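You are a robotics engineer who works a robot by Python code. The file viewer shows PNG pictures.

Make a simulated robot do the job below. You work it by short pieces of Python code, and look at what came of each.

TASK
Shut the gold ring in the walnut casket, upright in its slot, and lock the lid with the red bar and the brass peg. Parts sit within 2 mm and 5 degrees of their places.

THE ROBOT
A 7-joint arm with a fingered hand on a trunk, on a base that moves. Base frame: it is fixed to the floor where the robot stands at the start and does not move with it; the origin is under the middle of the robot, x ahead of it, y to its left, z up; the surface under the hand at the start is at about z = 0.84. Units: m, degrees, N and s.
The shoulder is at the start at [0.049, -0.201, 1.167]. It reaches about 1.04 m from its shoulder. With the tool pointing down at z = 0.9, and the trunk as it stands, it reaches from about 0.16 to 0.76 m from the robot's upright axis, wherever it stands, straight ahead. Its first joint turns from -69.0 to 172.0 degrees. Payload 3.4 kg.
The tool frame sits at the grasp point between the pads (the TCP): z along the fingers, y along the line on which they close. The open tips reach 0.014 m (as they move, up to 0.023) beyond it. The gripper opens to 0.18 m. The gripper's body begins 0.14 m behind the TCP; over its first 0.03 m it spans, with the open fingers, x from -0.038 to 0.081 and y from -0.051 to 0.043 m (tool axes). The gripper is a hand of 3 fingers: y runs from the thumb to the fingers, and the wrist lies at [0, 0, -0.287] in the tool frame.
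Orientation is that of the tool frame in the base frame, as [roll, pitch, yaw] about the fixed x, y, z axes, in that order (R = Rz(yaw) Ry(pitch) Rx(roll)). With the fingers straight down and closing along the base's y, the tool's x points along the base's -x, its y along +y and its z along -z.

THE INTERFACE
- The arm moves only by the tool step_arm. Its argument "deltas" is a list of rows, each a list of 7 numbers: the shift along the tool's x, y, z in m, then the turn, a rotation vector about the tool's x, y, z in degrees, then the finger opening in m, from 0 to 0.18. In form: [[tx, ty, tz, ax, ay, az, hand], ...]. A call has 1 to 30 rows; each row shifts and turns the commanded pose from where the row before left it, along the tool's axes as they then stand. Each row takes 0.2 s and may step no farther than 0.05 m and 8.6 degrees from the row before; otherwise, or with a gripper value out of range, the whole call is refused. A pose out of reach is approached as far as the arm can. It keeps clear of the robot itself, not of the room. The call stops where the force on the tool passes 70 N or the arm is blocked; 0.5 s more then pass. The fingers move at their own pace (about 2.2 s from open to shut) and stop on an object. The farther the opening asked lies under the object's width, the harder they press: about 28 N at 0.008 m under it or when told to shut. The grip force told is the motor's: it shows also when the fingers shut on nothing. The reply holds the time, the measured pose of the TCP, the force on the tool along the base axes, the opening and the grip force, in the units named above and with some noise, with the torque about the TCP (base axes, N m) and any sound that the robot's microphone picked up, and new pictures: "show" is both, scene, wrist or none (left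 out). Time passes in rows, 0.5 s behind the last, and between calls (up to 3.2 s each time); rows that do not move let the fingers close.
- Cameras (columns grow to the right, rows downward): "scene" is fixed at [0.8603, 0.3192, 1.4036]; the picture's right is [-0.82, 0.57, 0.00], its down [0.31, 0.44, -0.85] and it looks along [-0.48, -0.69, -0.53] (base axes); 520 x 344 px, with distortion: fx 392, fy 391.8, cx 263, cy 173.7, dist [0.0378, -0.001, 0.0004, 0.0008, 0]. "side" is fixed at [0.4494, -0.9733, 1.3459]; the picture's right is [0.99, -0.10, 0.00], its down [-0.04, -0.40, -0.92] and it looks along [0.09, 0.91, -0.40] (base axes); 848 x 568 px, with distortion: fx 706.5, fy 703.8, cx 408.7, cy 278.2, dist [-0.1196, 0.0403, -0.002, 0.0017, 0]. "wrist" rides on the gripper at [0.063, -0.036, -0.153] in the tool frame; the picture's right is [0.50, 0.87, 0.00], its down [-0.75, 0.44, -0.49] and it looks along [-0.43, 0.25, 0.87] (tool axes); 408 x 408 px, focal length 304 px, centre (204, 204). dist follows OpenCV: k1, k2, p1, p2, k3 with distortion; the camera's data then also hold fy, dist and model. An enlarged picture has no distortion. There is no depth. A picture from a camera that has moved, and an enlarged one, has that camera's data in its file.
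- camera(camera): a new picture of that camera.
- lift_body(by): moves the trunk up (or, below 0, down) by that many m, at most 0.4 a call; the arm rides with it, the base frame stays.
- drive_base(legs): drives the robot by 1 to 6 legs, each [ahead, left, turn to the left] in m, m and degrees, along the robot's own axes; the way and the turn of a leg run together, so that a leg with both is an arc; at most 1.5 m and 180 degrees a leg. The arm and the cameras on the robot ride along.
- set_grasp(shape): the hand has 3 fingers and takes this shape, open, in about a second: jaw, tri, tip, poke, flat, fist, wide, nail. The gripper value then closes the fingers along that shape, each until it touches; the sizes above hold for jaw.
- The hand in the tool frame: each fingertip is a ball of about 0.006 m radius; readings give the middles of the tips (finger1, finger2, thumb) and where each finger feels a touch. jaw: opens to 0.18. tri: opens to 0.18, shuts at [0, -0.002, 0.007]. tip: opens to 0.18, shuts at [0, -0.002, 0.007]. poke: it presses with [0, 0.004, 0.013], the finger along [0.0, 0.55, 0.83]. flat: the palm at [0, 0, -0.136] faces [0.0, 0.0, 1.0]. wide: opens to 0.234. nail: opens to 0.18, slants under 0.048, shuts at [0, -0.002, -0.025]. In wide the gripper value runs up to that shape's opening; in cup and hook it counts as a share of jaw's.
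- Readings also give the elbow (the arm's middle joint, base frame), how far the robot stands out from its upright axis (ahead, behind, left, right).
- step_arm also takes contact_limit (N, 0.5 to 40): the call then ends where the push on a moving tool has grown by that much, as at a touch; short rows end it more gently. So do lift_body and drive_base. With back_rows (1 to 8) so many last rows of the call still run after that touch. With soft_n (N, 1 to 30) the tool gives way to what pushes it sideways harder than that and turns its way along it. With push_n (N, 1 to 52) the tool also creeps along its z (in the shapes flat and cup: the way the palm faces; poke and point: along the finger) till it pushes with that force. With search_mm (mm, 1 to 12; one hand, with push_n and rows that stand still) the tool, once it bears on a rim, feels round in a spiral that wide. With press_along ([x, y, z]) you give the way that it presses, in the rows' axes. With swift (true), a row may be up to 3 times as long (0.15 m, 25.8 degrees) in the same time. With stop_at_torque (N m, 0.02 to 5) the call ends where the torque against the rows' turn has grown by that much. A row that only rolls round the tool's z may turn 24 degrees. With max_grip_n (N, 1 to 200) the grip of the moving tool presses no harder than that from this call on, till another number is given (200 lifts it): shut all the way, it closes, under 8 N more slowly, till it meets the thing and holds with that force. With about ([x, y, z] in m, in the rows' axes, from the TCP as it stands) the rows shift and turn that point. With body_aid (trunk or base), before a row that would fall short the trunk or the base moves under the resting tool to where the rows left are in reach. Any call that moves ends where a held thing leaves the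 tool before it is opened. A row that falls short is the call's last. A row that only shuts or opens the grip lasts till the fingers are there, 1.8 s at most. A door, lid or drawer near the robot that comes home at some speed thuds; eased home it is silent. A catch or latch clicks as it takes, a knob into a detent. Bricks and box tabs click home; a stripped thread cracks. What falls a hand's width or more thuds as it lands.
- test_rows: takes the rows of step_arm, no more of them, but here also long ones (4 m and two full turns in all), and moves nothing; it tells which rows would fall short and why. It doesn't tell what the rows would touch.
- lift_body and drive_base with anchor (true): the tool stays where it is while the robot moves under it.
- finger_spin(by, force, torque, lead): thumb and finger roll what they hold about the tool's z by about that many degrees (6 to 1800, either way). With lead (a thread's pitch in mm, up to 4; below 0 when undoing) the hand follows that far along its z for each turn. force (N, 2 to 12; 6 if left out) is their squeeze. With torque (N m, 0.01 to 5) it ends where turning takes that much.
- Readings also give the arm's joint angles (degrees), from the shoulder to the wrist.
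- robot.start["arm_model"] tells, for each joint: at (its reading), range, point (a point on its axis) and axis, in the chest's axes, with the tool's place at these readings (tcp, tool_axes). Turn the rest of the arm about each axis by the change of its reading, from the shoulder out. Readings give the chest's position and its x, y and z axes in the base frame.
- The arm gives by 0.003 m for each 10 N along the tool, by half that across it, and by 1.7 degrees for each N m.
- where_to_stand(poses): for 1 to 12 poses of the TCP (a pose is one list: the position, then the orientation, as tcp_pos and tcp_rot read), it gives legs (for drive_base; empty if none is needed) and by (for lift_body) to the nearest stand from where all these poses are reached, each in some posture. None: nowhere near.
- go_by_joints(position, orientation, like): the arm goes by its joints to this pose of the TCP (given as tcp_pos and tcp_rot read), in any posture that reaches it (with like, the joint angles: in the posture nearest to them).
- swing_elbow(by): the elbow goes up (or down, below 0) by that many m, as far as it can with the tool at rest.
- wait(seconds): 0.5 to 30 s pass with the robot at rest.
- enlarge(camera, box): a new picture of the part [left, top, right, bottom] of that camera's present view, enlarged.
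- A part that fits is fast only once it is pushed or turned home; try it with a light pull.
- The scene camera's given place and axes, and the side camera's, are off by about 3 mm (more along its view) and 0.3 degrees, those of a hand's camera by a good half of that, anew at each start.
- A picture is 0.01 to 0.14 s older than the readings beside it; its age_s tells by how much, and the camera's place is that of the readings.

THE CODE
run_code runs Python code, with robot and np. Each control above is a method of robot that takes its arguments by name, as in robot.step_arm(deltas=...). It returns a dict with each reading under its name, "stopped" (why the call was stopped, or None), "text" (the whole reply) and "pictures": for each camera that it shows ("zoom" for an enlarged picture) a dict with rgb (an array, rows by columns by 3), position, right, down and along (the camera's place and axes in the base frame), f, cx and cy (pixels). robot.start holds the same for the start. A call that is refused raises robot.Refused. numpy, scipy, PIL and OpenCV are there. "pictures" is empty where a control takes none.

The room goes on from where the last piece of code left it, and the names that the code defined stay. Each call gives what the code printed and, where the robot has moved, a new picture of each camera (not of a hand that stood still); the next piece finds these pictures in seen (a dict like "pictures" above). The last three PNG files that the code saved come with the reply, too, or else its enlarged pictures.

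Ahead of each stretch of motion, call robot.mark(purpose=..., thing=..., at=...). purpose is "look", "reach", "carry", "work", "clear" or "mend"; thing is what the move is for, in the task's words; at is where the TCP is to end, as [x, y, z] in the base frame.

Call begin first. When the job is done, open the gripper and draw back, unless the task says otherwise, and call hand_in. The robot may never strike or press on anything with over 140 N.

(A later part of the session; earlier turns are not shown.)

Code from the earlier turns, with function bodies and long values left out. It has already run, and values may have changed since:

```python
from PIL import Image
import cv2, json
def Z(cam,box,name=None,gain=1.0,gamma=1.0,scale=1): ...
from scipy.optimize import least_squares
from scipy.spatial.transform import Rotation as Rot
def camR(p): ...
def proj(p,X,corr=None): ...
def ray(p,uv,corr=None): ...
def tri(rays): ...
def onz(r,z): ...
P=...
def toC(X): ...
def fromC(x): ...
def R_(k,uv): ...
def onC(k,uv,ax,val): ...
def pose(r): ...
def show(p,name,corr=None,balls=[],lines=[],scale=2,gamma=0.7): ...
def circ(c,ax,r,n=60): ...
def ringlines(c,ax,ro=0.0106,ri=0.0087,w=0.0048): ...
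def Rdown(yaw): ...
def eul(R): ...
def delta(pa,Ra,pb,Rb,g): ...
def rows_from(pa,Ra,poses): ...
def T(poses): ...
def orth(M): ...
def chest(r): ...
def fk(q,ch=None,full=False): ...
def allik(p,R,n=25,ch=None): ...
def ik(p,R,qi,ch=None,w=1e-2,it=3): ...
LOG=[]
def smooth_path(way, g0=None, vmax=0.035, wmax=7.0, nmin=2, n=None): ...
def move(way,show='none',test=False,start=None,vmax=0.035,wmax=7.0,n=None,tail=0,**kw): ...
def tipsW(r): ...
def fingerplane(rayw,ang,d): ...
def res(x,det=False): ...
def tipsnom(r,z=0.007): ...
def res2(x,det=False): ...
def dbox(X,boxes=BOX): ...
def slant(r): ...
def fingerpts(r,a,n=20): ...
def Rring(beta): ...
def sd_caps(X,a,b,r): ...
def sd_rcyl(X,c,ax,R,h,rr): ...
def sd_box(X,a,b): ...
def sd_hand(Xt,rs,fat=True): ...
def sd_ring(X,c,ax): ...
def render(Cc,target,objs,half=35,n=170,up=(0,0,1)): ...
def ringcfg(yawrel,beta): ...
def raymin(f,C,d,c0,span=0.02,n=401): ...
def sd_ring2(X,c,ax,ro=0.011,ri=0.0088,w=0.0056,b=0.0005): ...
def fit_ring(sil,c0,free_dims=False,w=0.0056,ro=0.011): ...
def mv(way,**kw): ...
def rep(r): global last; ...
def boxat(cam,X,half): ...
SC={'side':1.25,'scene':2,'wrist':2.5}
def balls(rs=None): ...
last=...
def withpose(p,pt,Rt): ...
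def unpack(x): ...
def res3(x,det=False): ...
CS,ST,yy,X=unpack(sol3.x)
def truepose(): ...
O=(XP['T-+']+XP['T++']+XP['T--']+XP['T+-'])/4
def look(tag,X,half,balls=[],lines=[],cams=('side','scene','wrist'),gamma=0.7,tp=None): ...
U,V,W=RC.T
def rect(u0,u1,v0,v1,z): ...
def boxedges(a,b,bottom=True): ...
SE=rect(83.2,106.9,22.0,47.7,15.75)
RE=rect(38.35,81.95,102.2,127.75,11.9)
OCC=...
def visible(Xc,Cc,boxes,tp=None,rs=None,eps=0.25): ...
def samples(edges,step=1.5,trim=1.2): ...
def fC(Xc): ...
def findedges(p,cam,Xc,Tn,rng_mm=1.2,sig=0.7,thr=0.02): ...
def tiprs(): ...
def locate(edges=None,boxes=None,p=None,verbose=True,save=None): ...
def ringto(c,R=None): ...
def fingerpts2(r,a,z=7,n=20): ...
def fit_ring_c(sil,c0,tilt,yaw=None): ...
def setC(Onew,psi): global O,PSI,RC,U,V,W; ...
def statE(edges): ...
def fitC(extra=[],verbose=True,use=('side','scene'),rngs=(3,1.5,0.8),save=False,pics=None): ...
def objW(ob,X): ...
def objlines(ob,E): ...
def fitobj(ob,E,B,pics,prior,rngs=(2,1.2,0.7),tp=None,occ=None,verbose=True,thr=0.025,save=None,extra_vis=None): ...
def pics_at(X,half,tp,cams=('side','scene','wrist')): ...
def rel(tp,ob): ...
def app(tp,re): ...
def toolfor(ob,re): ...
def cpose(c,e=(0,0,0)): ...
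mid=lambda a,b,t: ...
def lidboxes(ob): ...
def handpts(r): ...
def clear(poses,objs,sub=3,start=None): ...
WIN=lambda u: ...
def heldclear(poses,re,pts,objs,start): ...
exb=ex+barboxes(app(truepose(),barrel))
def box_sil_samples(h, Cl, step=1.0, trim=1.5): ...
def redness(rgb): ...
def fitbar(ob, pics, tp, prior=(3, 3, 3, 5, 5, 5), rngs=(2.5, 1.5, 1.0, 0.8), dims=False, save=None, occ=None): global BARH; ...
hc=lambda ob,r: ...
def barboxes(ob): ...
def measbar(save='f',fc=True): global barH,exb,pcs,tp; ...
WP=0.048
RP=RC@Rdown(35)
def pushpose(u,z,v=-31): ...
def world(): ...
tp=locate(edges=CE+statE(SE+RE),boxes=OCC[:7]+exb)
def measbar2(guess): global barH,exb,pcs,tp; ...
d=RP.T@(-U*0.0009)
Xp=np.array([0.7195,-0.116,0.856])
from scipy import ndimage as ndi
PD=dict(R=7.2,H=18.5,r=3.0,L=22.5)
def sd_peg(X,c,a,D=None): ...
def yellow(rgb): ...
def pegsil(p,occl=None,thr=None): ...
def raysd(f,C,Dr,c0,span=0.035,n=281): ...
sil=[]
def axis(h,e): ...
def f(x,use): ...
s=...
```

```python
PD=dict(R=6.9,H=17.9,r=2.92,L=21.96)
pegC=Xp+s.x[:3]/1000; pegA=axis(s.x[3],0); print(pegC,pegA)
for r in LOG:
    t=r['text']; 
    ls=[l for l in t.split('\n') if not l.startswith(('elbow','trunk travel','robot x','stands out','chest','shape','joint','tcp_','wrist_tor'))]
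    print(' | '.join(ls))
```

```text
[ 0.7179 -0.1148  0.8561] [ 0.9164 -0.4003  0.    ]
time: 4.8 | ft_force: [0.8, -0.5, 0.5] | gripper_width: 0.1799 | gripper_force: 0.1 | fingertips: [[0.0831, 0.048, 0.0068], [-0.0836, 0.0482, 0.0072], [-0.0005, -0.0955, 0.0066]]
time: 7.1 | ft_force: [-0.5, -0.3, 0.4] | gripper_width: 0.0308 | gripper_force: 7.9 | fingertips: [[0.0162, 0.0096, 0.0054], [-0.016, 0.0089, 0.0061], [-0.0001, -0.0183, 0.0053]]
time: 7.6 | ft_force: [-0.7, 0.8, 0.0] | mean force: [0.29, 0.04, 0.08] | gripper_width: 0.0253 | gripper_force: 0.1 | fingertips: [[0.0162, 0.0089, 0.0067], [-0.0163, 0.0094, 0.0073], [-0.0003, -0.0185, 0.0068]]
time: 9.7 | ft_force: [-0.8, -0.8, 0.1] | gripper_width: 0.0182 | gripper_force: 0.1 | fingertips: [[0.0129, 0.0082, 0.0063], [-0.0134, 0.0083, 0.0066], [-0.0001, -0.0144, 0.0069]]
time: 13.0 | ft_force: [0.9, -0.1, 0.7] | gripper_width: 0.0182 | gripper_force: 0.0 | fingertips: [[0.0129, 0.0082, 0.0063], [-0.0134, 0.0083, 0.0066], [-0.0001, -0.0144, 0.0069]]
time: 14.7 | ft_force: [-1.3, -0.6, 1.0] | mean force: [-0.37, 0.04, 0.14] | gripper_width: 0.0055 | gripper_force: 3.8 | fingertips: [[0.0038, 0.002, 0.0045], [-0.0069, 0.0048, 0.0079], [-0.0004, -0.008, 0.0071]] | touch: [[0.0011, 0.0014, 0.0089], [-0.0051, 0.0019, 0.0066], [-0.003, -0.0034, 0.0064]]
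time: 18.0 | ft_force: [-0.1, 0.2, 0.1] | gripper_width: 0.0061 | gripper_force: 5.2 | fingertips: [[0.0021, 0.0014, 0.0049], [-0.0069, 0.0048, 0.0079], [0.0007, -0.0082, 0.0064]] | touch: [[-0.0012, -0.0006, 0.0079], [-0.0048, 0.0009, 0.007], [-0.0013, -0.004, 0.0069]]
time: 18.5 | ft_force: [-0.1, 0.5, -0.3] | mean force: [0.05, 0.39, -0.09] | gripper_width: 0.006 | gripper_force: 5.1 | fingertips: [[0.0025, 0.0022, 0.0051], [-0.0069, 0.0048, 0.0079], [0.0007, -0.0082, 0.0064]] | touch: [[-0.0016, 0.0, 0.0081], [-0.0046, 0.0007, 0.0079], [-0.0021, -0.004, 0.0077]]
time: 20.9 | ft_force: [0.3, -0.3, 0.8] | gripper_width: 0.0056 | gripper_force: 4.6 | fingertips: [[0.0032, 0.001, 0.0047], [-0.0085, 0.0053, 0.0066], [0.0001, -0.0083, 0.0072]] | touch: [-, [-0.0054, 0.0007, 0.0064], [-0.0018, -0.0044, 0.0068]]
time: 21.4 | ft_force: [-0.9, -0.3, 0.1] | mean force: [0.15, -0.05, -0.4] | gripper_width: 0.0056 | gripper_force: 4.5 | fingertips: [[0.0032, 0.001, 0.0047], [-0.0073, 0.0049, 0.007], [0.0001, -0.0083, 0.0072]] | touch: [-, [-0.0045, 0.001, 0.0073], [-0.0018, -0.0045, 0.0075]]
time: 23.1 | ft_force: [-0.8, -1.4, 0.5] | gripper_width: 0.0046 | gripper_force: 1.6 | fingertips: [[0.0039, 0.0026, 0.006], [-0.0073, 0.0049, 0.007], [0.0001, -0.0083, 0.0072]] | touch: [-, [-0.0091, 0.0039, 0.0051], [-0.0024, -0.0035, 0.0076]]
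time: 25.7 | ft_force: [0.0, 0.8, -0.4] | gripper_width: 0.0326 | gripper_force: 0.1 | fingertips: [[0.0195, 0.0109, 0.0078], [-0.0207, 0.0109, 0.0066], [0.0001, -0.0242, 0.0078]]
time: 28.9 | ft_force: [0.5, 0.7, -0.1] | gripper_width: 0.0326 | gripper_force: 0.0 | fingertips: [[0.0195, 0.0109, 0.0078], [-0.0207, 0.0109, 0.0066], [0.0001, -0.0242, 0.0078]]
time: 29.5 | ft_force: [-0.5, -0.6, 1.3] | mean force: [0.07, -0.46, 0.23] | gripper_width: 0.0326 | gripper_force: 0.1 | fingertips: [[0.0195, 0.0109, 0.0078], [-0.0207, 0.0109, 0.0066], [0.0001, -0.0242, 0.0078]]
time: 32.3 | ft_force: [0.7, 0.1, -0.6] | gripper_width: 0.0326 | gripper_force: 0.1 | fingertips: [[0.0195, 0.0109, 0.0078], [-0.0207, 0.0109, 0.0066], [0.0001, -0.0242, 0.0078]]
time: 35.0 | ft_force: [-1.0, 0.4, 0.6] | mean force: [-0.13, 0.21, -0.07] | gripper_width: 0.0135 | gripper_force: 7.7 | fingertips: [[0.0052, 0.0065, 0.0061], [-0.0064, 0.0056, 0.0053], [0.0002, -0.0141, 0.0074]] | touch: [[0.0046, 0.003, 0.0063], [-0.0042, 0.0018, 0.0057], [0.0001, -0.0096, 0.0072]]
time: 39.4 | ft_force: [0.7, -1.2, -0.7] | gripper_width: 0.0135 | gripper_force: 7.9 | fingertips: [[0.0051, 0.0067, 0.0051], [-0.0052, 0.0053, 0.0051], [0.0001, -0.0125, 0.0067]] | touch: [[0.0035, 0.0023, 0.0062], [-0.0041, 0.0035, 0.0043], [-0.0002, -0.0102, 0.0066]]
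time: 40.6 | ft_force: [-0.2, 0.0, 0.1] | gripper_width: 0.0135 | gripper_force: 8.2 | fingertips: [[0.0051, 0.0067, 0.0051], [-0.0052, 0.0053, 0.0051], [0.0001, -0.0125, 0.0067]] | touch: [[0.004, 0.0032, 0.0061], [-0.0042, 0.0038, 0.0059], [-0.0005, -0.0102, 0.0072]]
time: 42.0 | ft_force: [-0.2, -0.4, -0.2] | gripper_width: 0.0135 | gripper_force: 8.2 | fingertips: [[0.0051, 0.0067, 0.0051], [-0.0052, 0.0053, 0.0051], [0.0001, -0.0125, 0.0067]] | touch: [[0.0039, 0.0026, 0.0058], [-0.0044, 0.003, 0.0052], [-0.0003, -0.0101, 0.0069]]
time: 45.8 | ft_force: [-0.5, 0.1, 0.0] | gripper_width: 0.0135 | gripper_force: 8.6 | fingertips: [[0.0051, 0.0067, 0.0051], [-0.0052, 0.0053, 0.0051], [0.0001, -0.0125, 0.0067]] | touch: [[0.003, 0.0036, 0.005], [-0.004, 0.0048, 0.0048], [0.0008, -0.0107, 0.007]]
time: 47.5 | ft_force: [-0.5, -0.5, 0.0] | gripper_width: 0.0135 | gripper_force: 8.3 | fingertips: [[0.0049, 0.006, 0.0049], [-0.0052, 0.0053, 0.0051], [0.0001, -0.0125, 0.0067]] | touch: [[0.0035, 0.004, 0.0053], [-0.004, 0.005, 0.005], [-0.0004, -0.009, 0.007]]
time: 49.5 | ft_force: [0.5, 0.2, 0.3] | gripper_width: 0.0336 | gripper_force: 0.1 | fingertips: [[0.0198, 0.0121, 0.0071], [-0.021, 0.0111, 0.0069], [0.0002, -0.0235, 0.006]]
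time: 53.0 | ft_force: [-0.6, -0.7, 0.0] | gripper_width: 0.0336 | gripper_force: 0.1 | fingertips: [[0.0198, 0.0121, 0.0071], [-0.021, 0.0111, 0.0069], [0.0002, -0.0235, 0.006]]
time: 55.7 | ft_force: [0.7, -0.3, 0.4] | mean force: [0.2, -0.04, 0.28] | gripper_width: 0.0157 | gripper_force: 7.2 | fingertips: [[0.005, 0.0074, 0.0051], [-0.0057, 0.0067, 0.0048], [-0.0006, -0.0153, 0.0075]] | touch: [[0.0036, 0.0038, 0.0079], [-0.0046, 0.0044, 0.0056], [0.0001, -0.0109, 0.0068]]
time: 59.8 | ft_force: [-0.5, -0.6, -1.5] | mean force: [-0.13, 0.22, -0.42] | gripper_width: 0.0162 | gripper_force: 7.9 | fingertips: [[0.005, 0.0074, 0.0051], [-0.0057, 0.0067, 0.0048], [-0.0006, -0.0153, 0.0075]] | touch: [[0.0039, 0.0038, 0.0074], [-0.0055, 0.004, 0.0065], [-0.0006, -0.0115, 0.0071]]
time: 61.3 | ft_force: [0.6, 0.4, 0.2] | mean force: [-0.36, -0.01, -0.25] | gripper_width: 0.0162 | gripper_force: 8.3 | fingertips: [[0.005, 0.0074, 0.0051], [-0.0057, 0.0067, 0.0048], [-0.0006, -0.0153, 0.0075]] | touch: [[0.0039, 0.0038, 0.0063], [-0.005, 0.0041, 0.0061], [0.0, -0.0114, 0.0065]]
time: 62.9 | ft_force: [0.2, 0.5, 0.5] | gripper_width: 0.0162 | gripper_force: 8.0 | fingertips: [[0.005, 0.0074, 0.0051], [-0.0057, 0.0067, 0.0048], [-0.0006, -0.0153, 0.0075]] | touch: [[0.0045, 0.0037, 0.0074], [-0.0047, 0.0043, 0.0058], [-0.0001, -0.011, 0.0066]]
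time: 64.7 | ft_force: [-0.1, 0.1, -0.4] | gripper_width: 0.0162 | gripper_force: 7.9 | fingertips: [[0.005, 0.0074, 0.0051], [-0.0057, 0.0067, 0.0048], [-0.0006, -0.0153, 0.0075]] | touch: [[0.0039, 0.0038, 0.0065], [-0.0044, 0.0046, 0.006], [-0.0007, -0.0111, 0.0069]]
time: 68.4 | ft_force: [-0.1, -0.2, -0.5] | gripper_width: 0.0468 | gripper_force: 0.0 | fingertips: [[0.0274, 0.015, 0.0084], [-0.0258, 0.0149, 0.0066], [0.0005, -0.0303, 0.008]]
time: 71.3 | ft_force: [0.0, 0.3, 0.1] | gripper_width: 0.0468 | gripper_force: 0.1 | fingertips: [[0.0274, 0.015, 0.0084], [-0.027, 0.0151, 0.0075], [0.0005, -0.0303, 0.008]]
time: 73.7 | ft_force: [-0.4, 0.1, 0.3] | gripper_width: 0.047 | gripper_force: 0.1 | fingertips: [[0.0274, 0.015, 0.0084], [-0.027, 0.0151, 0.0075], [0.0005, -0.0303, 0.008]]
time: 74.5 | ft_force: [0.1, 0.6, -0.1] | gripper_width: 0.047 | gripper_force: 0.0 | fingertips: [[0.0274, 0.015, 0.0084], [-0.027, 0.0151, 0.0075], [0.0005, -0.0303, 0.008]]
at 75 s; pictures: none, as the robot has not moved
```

```python
TH=55
def Rpeg(a,up,th):
    t=np.radians(th); z=a*np.sin(t)-up*np.cos(t); y=-(a*np.cos(t)+up*np.sin(t)); return np.c_[np.cross(y,z),y,z]
RG=Rpeg(pegA,W,TH); WG=0.024
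pin=pegC-0.013*pegA; pin[2]=O[2]+0.0060
pG=pin-RG@np.array([0,0.0077,0.007])
pH=pG+W*0.016-pegA*0.004
print(eul(RG),pG,toC(pG))
q=np.array(last['joint_angles'] if 'joint_angles' in last else last['joint angles'])
way=[(tp[0]+U*0.008+W*0.003,RP,WP),(tp[0]+U*0.03+W*0.035,mid(RP,RG,0.12),WP),(pH+W*0.04-V*0.04-U*0.03,mid(RP,RG,0.7),WG),(pH+W*0.012-pegA*0.003,RG,WG),(pH,RG,WG)]
poses=smooth_path([(tp[0],tp[1],WP)]+way)
wd=world(); 
Rp_=np.c_[pegA,np.cross(W,pegA),W]
wd['peg']=((pegC,Rp_),[((-18,-7,-7),(0,7,7)),((0,-3,-3),(22,3,3))])
clear(poses+[(pG,RG,WG)],wd,start=(tp[0],tp[1],WP))
qq=q.copy()
for p_,R_2,g in poses+[(pG,RG,WG)]:
    qq,e=ik(p_,R_2,qq); 
print(qq.round(0),e, fk(qq,full=True)[2].round(3))
print(robot.test_rows(deltas=rows_from(*tp,poses+[(pG,RG,WG)]))['text'])
# insertion poses
for th in (55,65,80):
  for hd in (0,-20):
    fw=Rot.from_euler('z',hd,degrees=True).apply(-V)
    RI=Rpeg(-W,fw,th); pI=fromC([0,-31,53.2])-RI@np.array([0,0.0067,0.007])
    q2=qq.copy()
    for t in np.linspace(0,1,15)[1:]:
        q2,e=ik(pG*(1-t)+pI*t+W*0.06*np.sin(np.pi*t),mid(RG,RI,t),q2)
    print(th,hd,q2.round(0),round(e,4),np.degrees(Rot.from_matrix(RG.T@RI).magnitude()).round(0))
```

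```text
[np.float64(-125.00000000000001), np.float64(-1.2722218725854067e-14), np.float64(-113.59479328125937)] [ 0.7047 -0.1091  0.8654] [132.4143  92.4561  16.3225]
1 [ 44. -58.  43.] 0.048 {'casket': '9.8(0)', 'lid': '21.9(1)', 'bar': '1.4(1)'}
2 [ 55. -58.  56.] 0.048 {'casket': '10.5(0)', 'bar': '8.9(1)'}
3 [ 69. -58.  76.] 0.024 {'casket': '12.6(0)', 'bar': '21.4(0)'}
4 [ 78. -50.  76.] 0.024 {}
5 [ 83. -34.  76.] 0.024 {}
6 [ 87. -12.  75.] 0.024 {}
7 [90. 12. 74.] 0.024 {}
8 [93. 34. 74.] 0.024 {}
9 [98. 53. 72.] 0.024 {}
10 [106.  69.  69.] 0.024 {}
11 [115.  85.  61.] 0.024 {}
12 [123.  93.  49.] 0.024 {'casket': '23.8(0)', 'peg': '19.1(1)'}
13 [127.  94.  39.] 0.024 {'casket': '18.3(0)', 'mat': '20.7(0)', 'stands': '24.2(0)', 'peg': '9.3(0)'}
14 [129.  94.  32.] 0.024 {'casket': '17.0(0)', 'mat': '14.5(0)', 'stands': '20.5(0)', 'peg': '4.8(0)'}
15 [132.  92.  16.] 0.024 {'casket': '17.3(0)', 'lid': '24.6(0)', 'mat': '-1.5(0)', 'stands': '16.7(0)', 'peg': '2.5(1)'}
[ 103.   22. -113.  100. -140.   85.  112.] 1.668840158588464e-09 [[ 0.051 -0.125  1.169]
 [ 0.051 -0.2    1.169]
 [ 0.157 -0.244  1.184]
 [ 0.416 -0.319  1.207]
 [ 0.474 -0.224  1.168]
 [ 0.489 -0.015  1.03 ]
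 [ 0.53  -0.033  0.999]]
every row is in reach
fingertips at the last pose, as now bent (base frame): [[0.692, -0.134, 0.848], [0.712, -0.085, 0.848], [0.726, -0.12, 0.884]]
55 0 [ 87.  70. -88.  93. -62.  67. 114.] 0.0 112.0
55 -20 [ 87.  76. -88. 105. -72.  56. 140.] 0.0 123.0
65 0 [ 91.  66. -89.  94. -71.  73. 124.] 0.0 105.0
65 -20 [ 91.  70. -87. 103. -79.  67. 149.] 0.0 118.0
80 0 [ 97.  58. -90.  95. -82.  84. 135.] 0.0 96.0
80 -20 [ 95.  59. -86.  99. -86.  84. 158.] 0.0 110.0
at 75 s; pictures: scene, wrist, side
```

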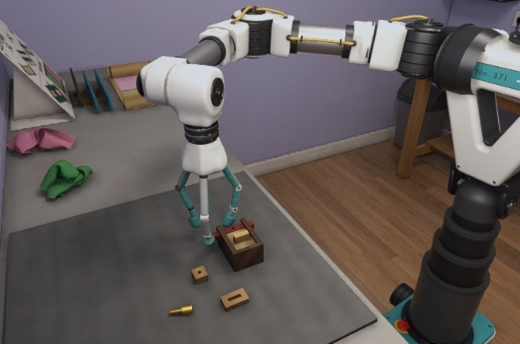

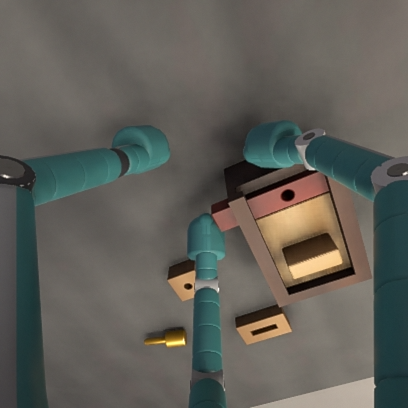

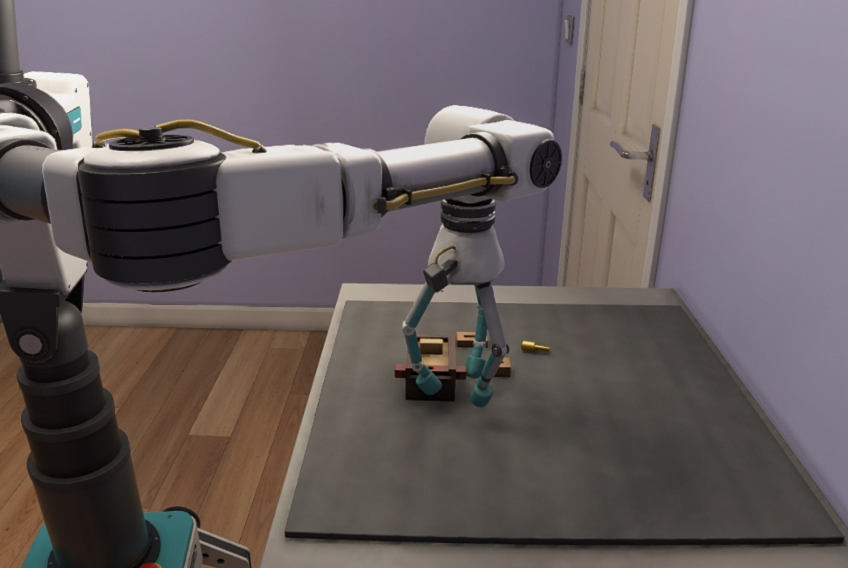

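```python
def bodypts():
    X=[]
    for z,rr in ((-140,52),(-170,52),(-200,45),(-250,55),(-290,60),(-330,60)):
        for a in np.radians(np.arange(0,360,20)): X.append([rr*np.cos(a),rr*np.sin(a),z])
    for dx in (-18,18):
        for dy in (-18,18):
            for dz in (-25,15): X.append([63+dx,-36+dy,-153+dz])
    for a in np.radians([30,150,-90]):
        for t in np.linspace(0,1,6):
            for da in (-0.15,0,0.15): X.append([(67-25*t)*np.cos(a+da),(67-25*t)*np.sin(a+da),-71-69*t])
    return np.array(X)
def bodyclear(poses,wd):
    B=bodypts(); out={}
    for p_,R_2,g in poses:
        Xw=p_+B@R_2.T/1000
        for nm,(ob,Bx) in wd.items():
            out[nm]=min(out.get(nm,1e9),dbox((Xw-ob[0])@ob[1]*1000,Bx).min())
    print({k:round(v,1) for k,v in out.items()})
way=[(tp[0]+U*0.008+W*0.003,RP,WP),(tp[0]+U*0.032+W*0.04,mid(RP,RG,0.1),WP),(pH+W*0.045-V*0.035-U*0.022,mid(RP,RG,0.7),WG),(pH+W*0.012-pegA*0.002,RG,WG),(pH,RG,WG)]
poses=smooth_path([(tp[0],tp[1],WP)]+way,n=16)
poses=[(p_,R_2,WP if i<4 else WG) for i,(p_,R_2,g) in enumerate(poses)]
clear(poses,wd,start=(tp[0],tp[1],WP)); bodyclear(poses+[(pG,RG,WG)],wd)
robot.mark(purpose='clear',thing='red bar',at=list(poses[2][0]))
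rows=rows_from(*tp,poses)
robot.mark(purpose='reach',thing='brass peg',at=list(pG))
r=rep(robot.step_arm(deltas=rows))
print(toC(truepose()[0]),toC(pH))
look('pg',pegC,0.035,tp=truepose())
```

```text
1 [ 42. -58.  42.] 0.048 {'casket': '9.7(0)', 'lid': '21.5(1)', 'bar': '1.0(1)'}
2 [ 52. -58.  51.] 0.048 {'casket': '10.3(0)', 'bar': '7.2(1)'}
3 [ 65. -59.  75.] 0.048 {'casket': '11.3(0)', 'bar': '19.8(0)'}
4 [ 75. -56.  81.] 0.048 {'casket': '22.3(0)'}
5 [ 83. -45.  81.] 0.024 {}
6 [ 89. -29.  81.] 0.024 {}
7 [93. -8. 80.] 0.024 {}
8 [96. 14. 80.] 0.024 {}
9 [100.  35.  79.] 0.024 {}
10 [104.  52.  78.] 0.024 {}
11 [110.  65.  76.] 0.024 {}
12 [116.  79.  69.] 0.024 {}
13 [121.  89.  59.] 0.024 {}
14 [126.  94.  48.] 0.024 {'casket': '22.8(0)', 'peg': '17.4(1)'}
15 [128.  94.  37.] 0.024 {'casket': '17.9(0)', 'mat': '19.4(0)', 'stands': '23.2(0)', 'peg': '8.3(0)'}
16 [129.  94.  32.] 0.024 {'casket': '17.0(0)', 'mat': '14.5(0)', 'stands': '20.5(0)', 'peg': '4.8(1)'}
{'casket': np.float64(15.0), 'lid': np.float64(22.9), 'bar': np.float64(74.9), 'mat': np.float64(22.8), 'stands': np.float64(33.6), 'peg': np.float64(91.0)}
time: 78.2
tcp_pos: [0.701, -0.1087, 0.8801]
tcp_rot: [-125.2, -0.2, -113.4]
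ft_force: [0.4, 0.5, 0.0]
wrist_torque: [0.03, 0.02, 0.01]
gripper_width: 0.0228
gripper_force: 0.0
fingertips: [[0.015, 0.0095, 0.0064], [-0.0158, 0.0092, 0.0069], [-0.0003, -0.0181, 0.0079]]
joint angles: [105.8, 22.1, -113.4, 101.2, -138.1, 85.6, 112.1]
joints allow a turn about the tool's z of: [90.0, -300.0]
[128.653   92.2669  31.0166] [128.5529  93.5003  32.3225]
at 78 s; pictures: scene, wrist, side, pgsi.png, pgsc.png, pgwr.png
```

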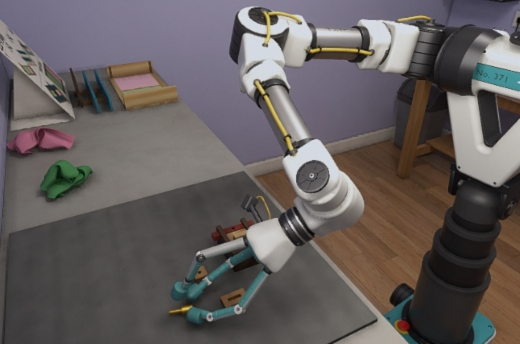

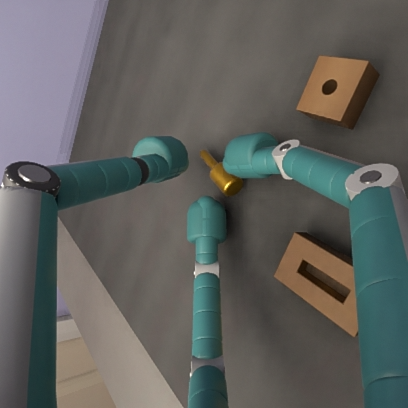

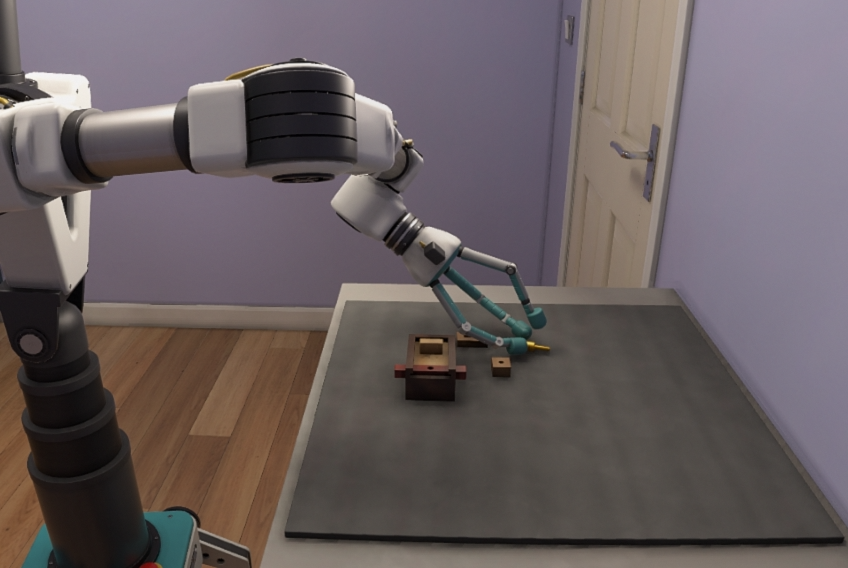

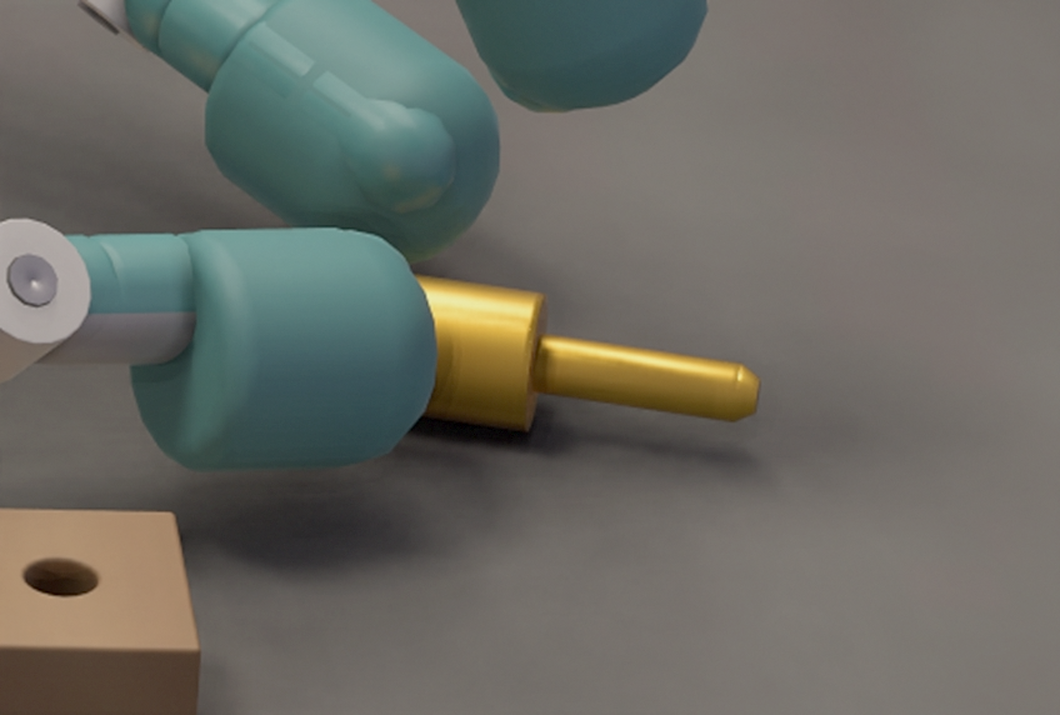

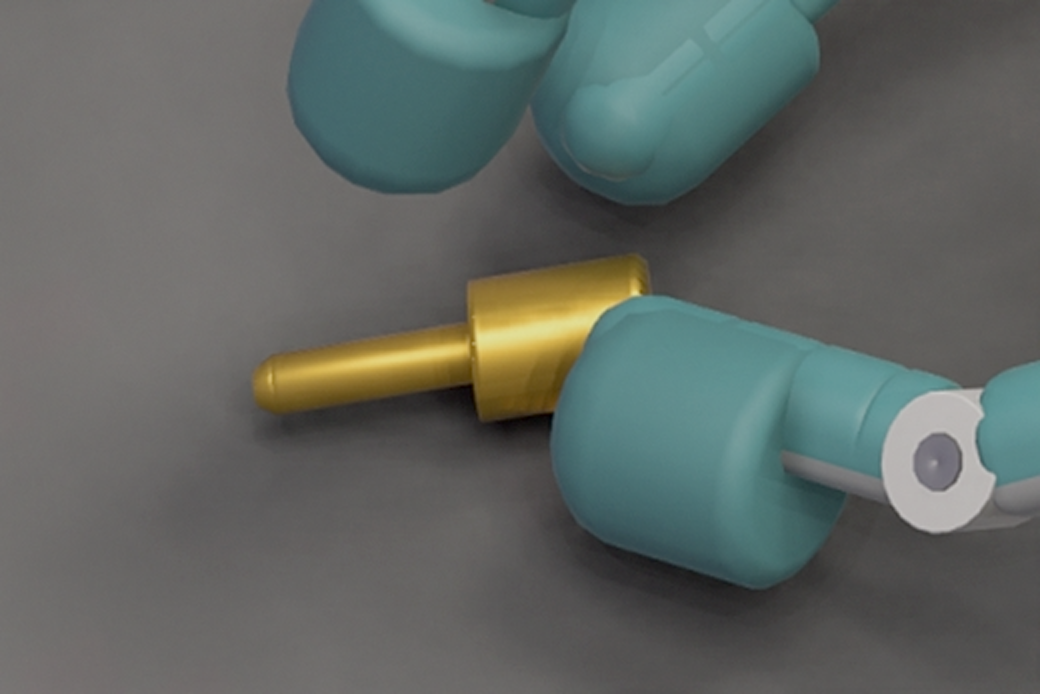

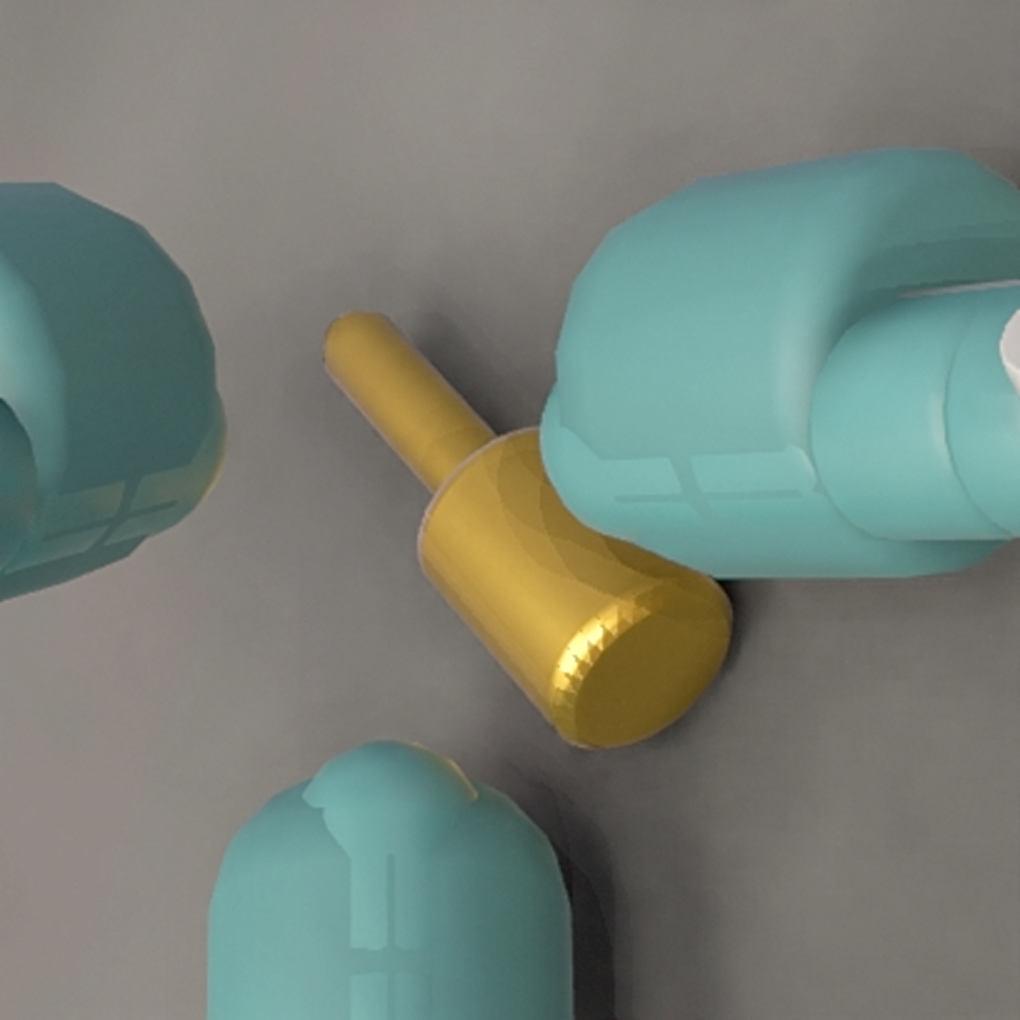

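```python
def pegrays(p,c,step=4):
    S=pegsil(p)[::step]; rgb=p['rgb'].astype(float)
    teal=ndi.binary_dilation((rgb[...,1]>rgb[...,0]*1.12+3)&(rgb[...,2]>rgb[...,0]*1.05),iterations=5)
    h,w=teal.shape; ok=~teal[S[:,1].astype(int),S[:,0].astype(int)]&(S.min(1)>3)&(S[:,0]<w-3)&(S[:,1]<h-3)
    S=S[ok]; rr=[ray(p,uv,CS[c]) for uv in S]
    return S,np.array([r[0] for r in rr]),np.array([r[1] for r in rr])
def peglines(c,a):
    e1=np.cross(a,[0.3,0.5,0.8]); e1/=np.linalg.norm(e1); e2=np.cross(a,e1); t=np.linspace(0,2*np.pi,33)[:,None]
    ci=lambda s,r:c+a*s/1000+r/1000*(np.cos(t)*e1+np.sin(t)*e2)
    return [ci(-16.8,6.9),ci(0,6.9),ci(20,2.92),ci(22,1.75)]
tp=locate(edges=statE(SE+RE),boxes=OCC[:7]+exb,save='loc.png')
pcs=pics_at(pegC,0.035,tp)
for c,p in pcs:
    S,C_,D_=pegrays(p,c)
    f=lambda x:np.r_[raysd(lambda X:sd_peg(X,pegC+x/1000,pegA),C_,D_,pegC),x*0.3]
    s_=least_squares(f,np.zeros(3),loss='cauchy',f_scale=0.15,jac='3-point'); print(c,len(S),(s_.x@Rp_).round(2),np.median(np.abs(s_.fun)).round(3))
tips=np.array(last['fingertips'])
for c,p in pcs[:2]: show(p,'h'+c[:2]+'.png',CS[c],balls=[(tp[0]+tp[1]@t,0.00635) for t in tips],lines=peglines(pegC,pegA),scale=SC[c])
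print('tips in peg frame',((tp[0]+tips@tp[1].T-pegC)@Rp_*1000).round(2), 'err',((tp[0]-pH)@Rp_*1000).round(2),Rot.from_matrix(tp[1]@RG.T).as_rotvec(degrees=True))
```

```text
locate n 125 dx [ 0.58  0.62  0.32  0.01  0.   -0.01] rms mm 0.068 tcp [129.23  92.89  31.34]
side 74 [-22.84 -10.07 -19.42] 4.446
scene 99 [ 0.04 -0.01  0.04] 0.047
wrist 85 [-0.08 -0.07 -0.24] 0.074
tips in peg frame [[-17.68 -15.44  12.87]
 [-17.25  15.36  12.76]
 [ -0.62  -0.01  34.52]] err [ 0.81 -0.41 -0.99] [-0.0281  0.2328  0.2701]
at 78 s; pictures: loc.png, hsi.png, hsc.png
```

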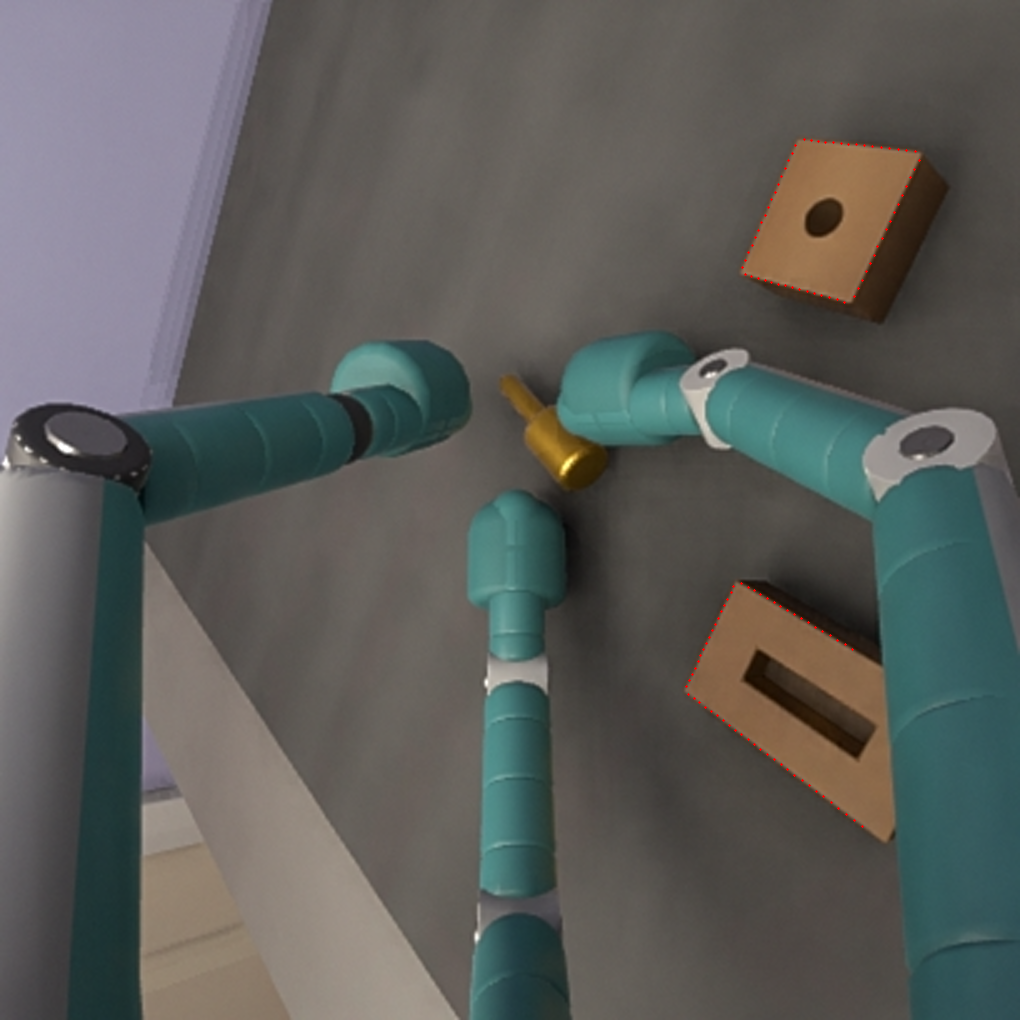

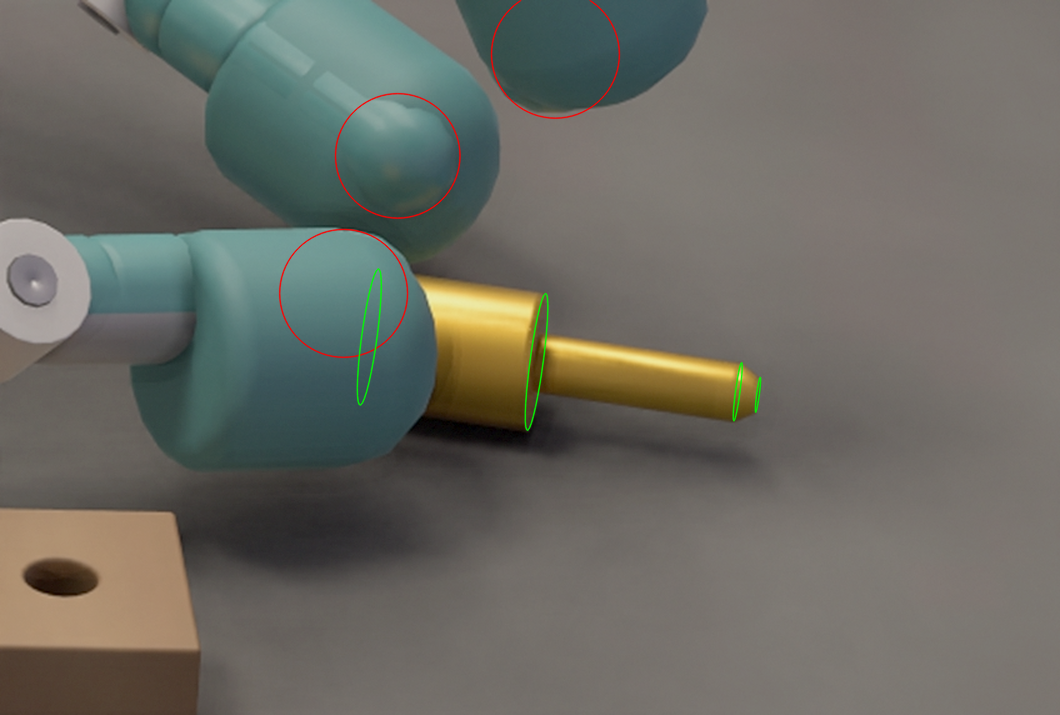

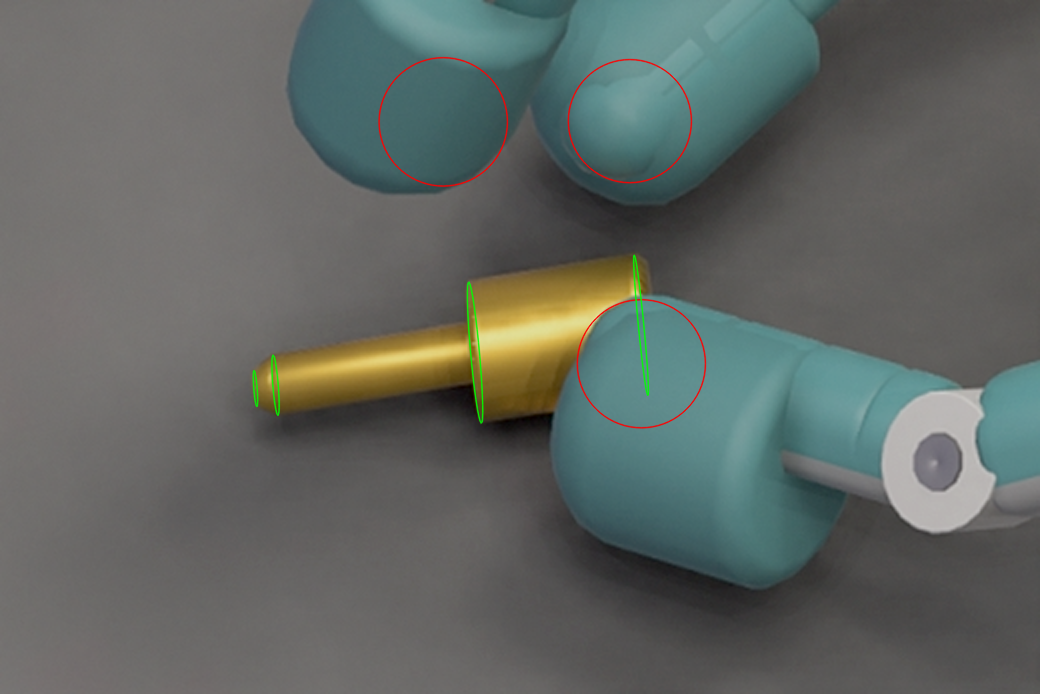

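```python
pG2=pG+Rp_@np.array([0,-0.0002,0.0002])
d=pG2-tp[0]; print((d@Rp_*1000).round(2))
fr=[0.2,0.45,0.68,0.82,0.92,1.0]
ps=[(tp[0]+(d-W*(d@W))*min(1,t/0.7)+W*(d@W)*t,RG,WG) for t in fr]
r=rep(robot.step_arm(deltas=rows_from(*tp,ps+[ps[-1]]*2),contact_limit=4))
tp=locate(edges=statE(SE+RE),boxes=OCC[:7]+exb)
tips=np.array(last['fingertips'])
print('tips in peg frame',((tp[0]+tips@tp[1].T-pegC)@Rp_*1000).round(2), 'err',((tp[0]-pG)@Rp_*1000).round(2))
look('pg',pegC,0.035,tp=tp,lines=peglines(pegC,pegA),balls=[(tp[0]+tp[1]@t,0.00635) for t in tips])
```

```text
[  3.19   0.21 -14.81]
time: 80.5
tcp_pos: [0.7031, -0.1088, 0.8678]
tcp_rot: [-125.0, -0.1, -113.8]
ft_force: [0.5, -0.3, 2.9]
mean force: [0.46, -0.18, 1.71]
wrist_torque: [0.03, 0.02, -0.02]
gripper_width: 0.0225
gripper_force: 0.1
fingertips: [[0.0156, 0.0078, 0.0068], [-0.0152, 0.0077, 0.0071], [-0.0003, -0.0181, 0.0079]]
touch: [[0.0233, 0.0169, 0.0067], [-0.0228, 0.0154, 0.0065], -]
joint angles: [104.8, 21.3, -114.6, 100.0, -139.1, 85.0, 113.4]
joints allow a turn about the tool's z of: [80.0, -300.0]
locate n 130 dx [ 0.71 -0.32 -1.16 -0.01 -0.    0.01] rms mm 0.062 tcp [131.45  92.16  17.55]
tips in peg frame [[-14.09 -16.15   0.23]
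 [-13.75  14.65   0.11]
 [  1.69  -0.25  20.8 ]] err [-0.85 -0.54  1.23]
at 80 s; pictures: scene, wrist, side, pgsi.png, pgsc.png, pgwr.png
```

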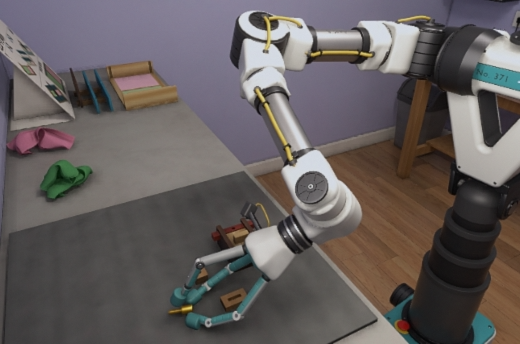

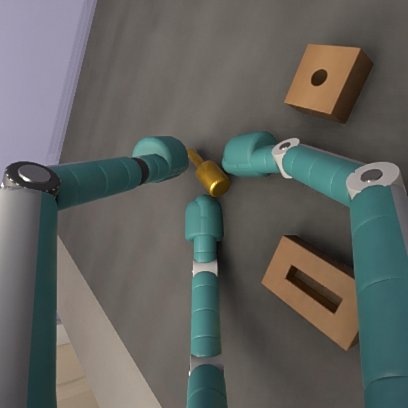

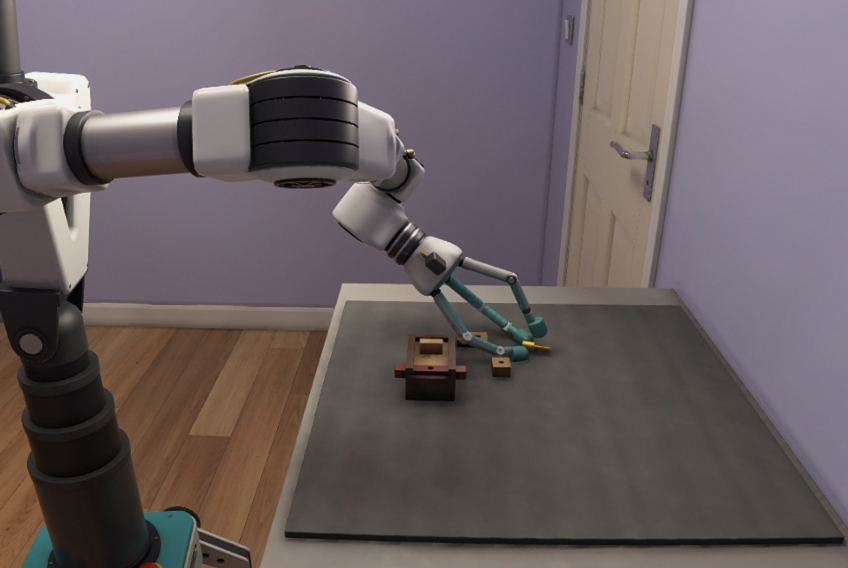

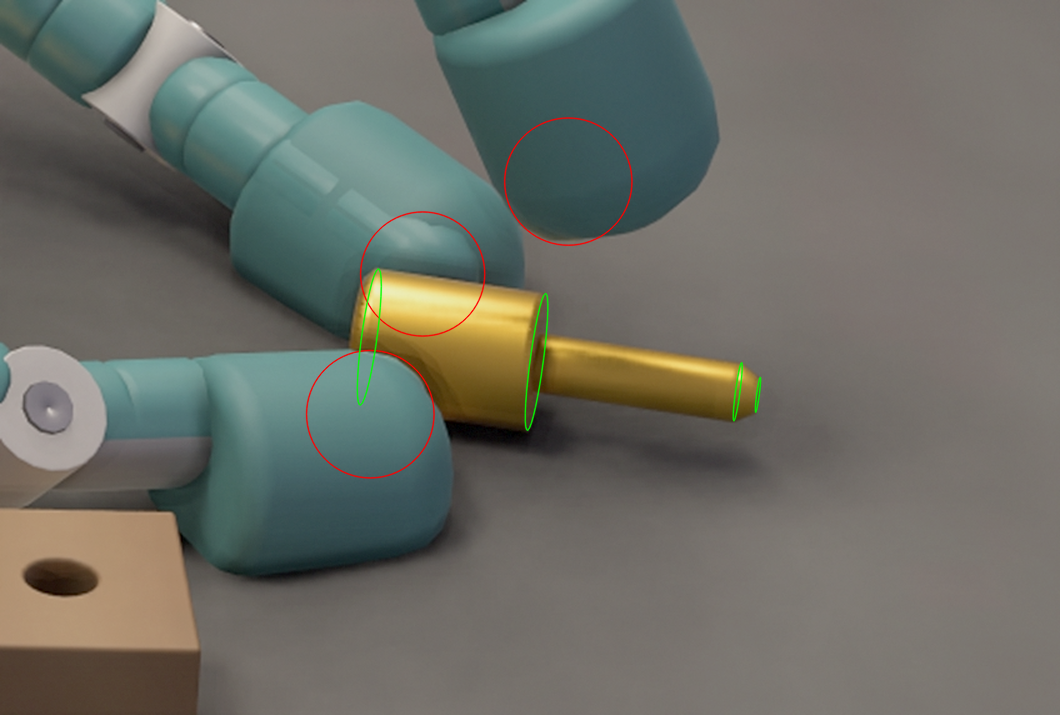

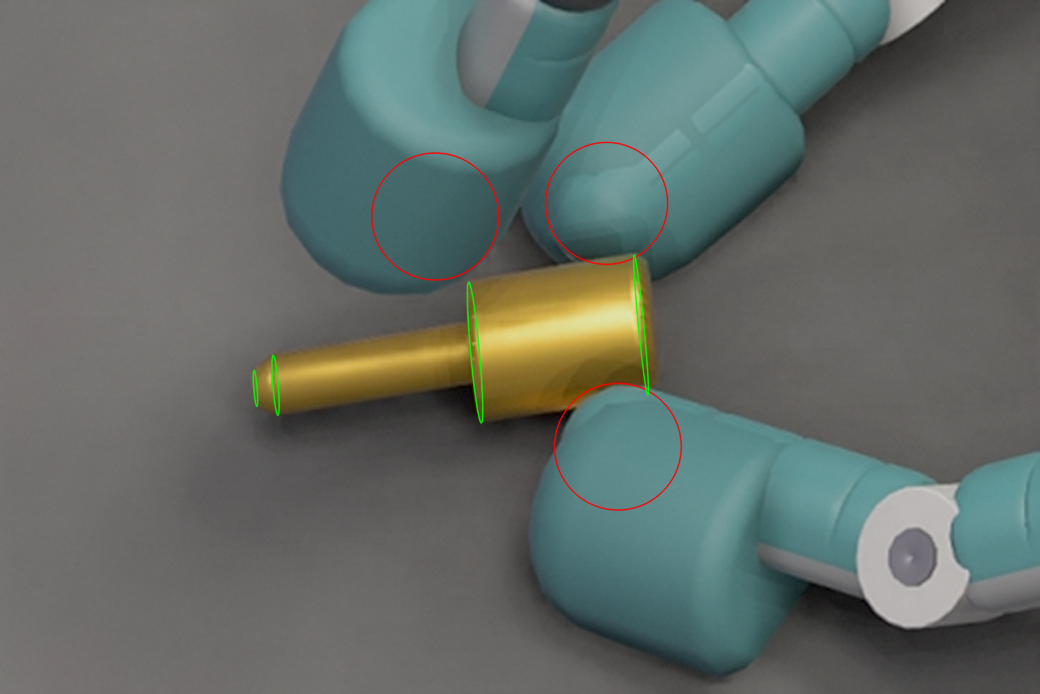

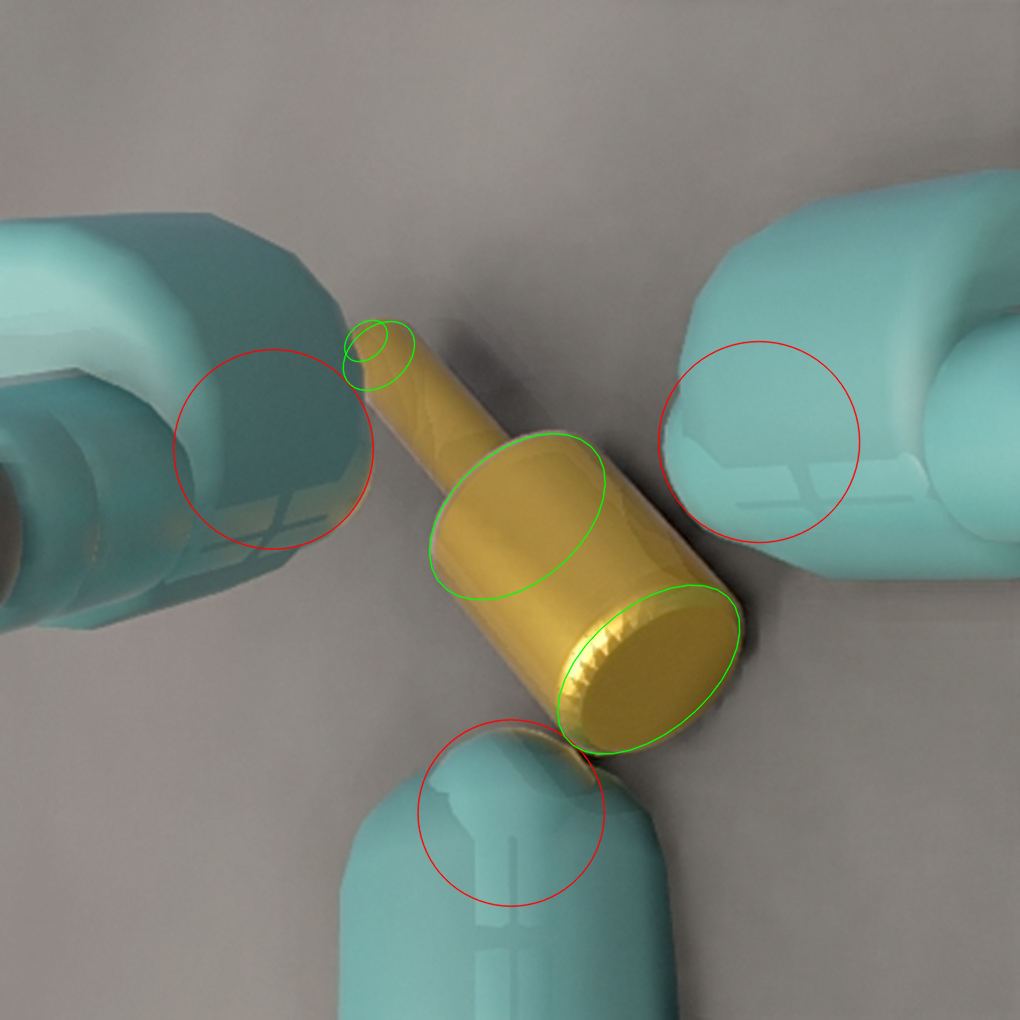

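```python
d=RG.T@(Rp_@np.array([0.0004,0.0006,-0.0004]))
r=rep(robot.step_arm(deltas=[list(d)+[0,0,0,0.0],[0,0,0,0,0,0,0.0],[0,0,0,0,0,0,0.0]],max_grip_n=6))
tp=locate(edges=statE(SE+RE),boxes=OCC[:7]+exb)
tips=np.array(last['fingertips'])
print('tips in peg frame',((tp[0]+tips@tp[1].T-pegC)@Rp_*1000).round(2), 'err',((tp[0]-pG)@Rp_*1000).round(2))
look('pg',pegC,0.035,tp=tp,lines=peglines(pegC,pegA),balls=[(tp[0]+tp[1]@t,0.00635) for t in tips])
```

```text
time: 82.0
tcp_pos: [0.7052, -0.1097, 0.8654]
tcp_rot: [-125.0, -0.1, -113.8]
ft_force: [0.3, 0.8, 1.2]
mean force: [0.0, 0.29, 0.68]
wrist_torque: [-0.01, 0.0, -0.01]
gripper_width: 0.008
gripper_force: 5.7
fingertips: [[0.0115, 0.0057, 0.0073], [-0.0106, 0.0055, 0.0066], [-0.0005, -0.006, 0.0069]]
touch: [[0.0082, 0.0057, 0.0068], [-0.006, 0.0051, 0.0076], [-0.0004, -0.0025, 0.0084]]
joint angles: [104.7, 21.2, -114.6, 99.9, -139.2, 84.9, 113.4]
joints allow a turn about the tool's z of: [80.0, -300.0]
locate n 127 dx [-0.86  0.66  0.5  -0.    0.    0.  ] rms mm 0.06 tcp [132.1   92.56  16.81]
tips in peg frame [[-11.95 -11.5    0.92]
 [-12.38  10.6    1.46]
 [ -5.56   0.5   10.73]] err [-0.33  0.01  0.49]
at 82 s; pictures: scene, wrist, side, pgsi.png, pgsc.png, pgwr.png
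```

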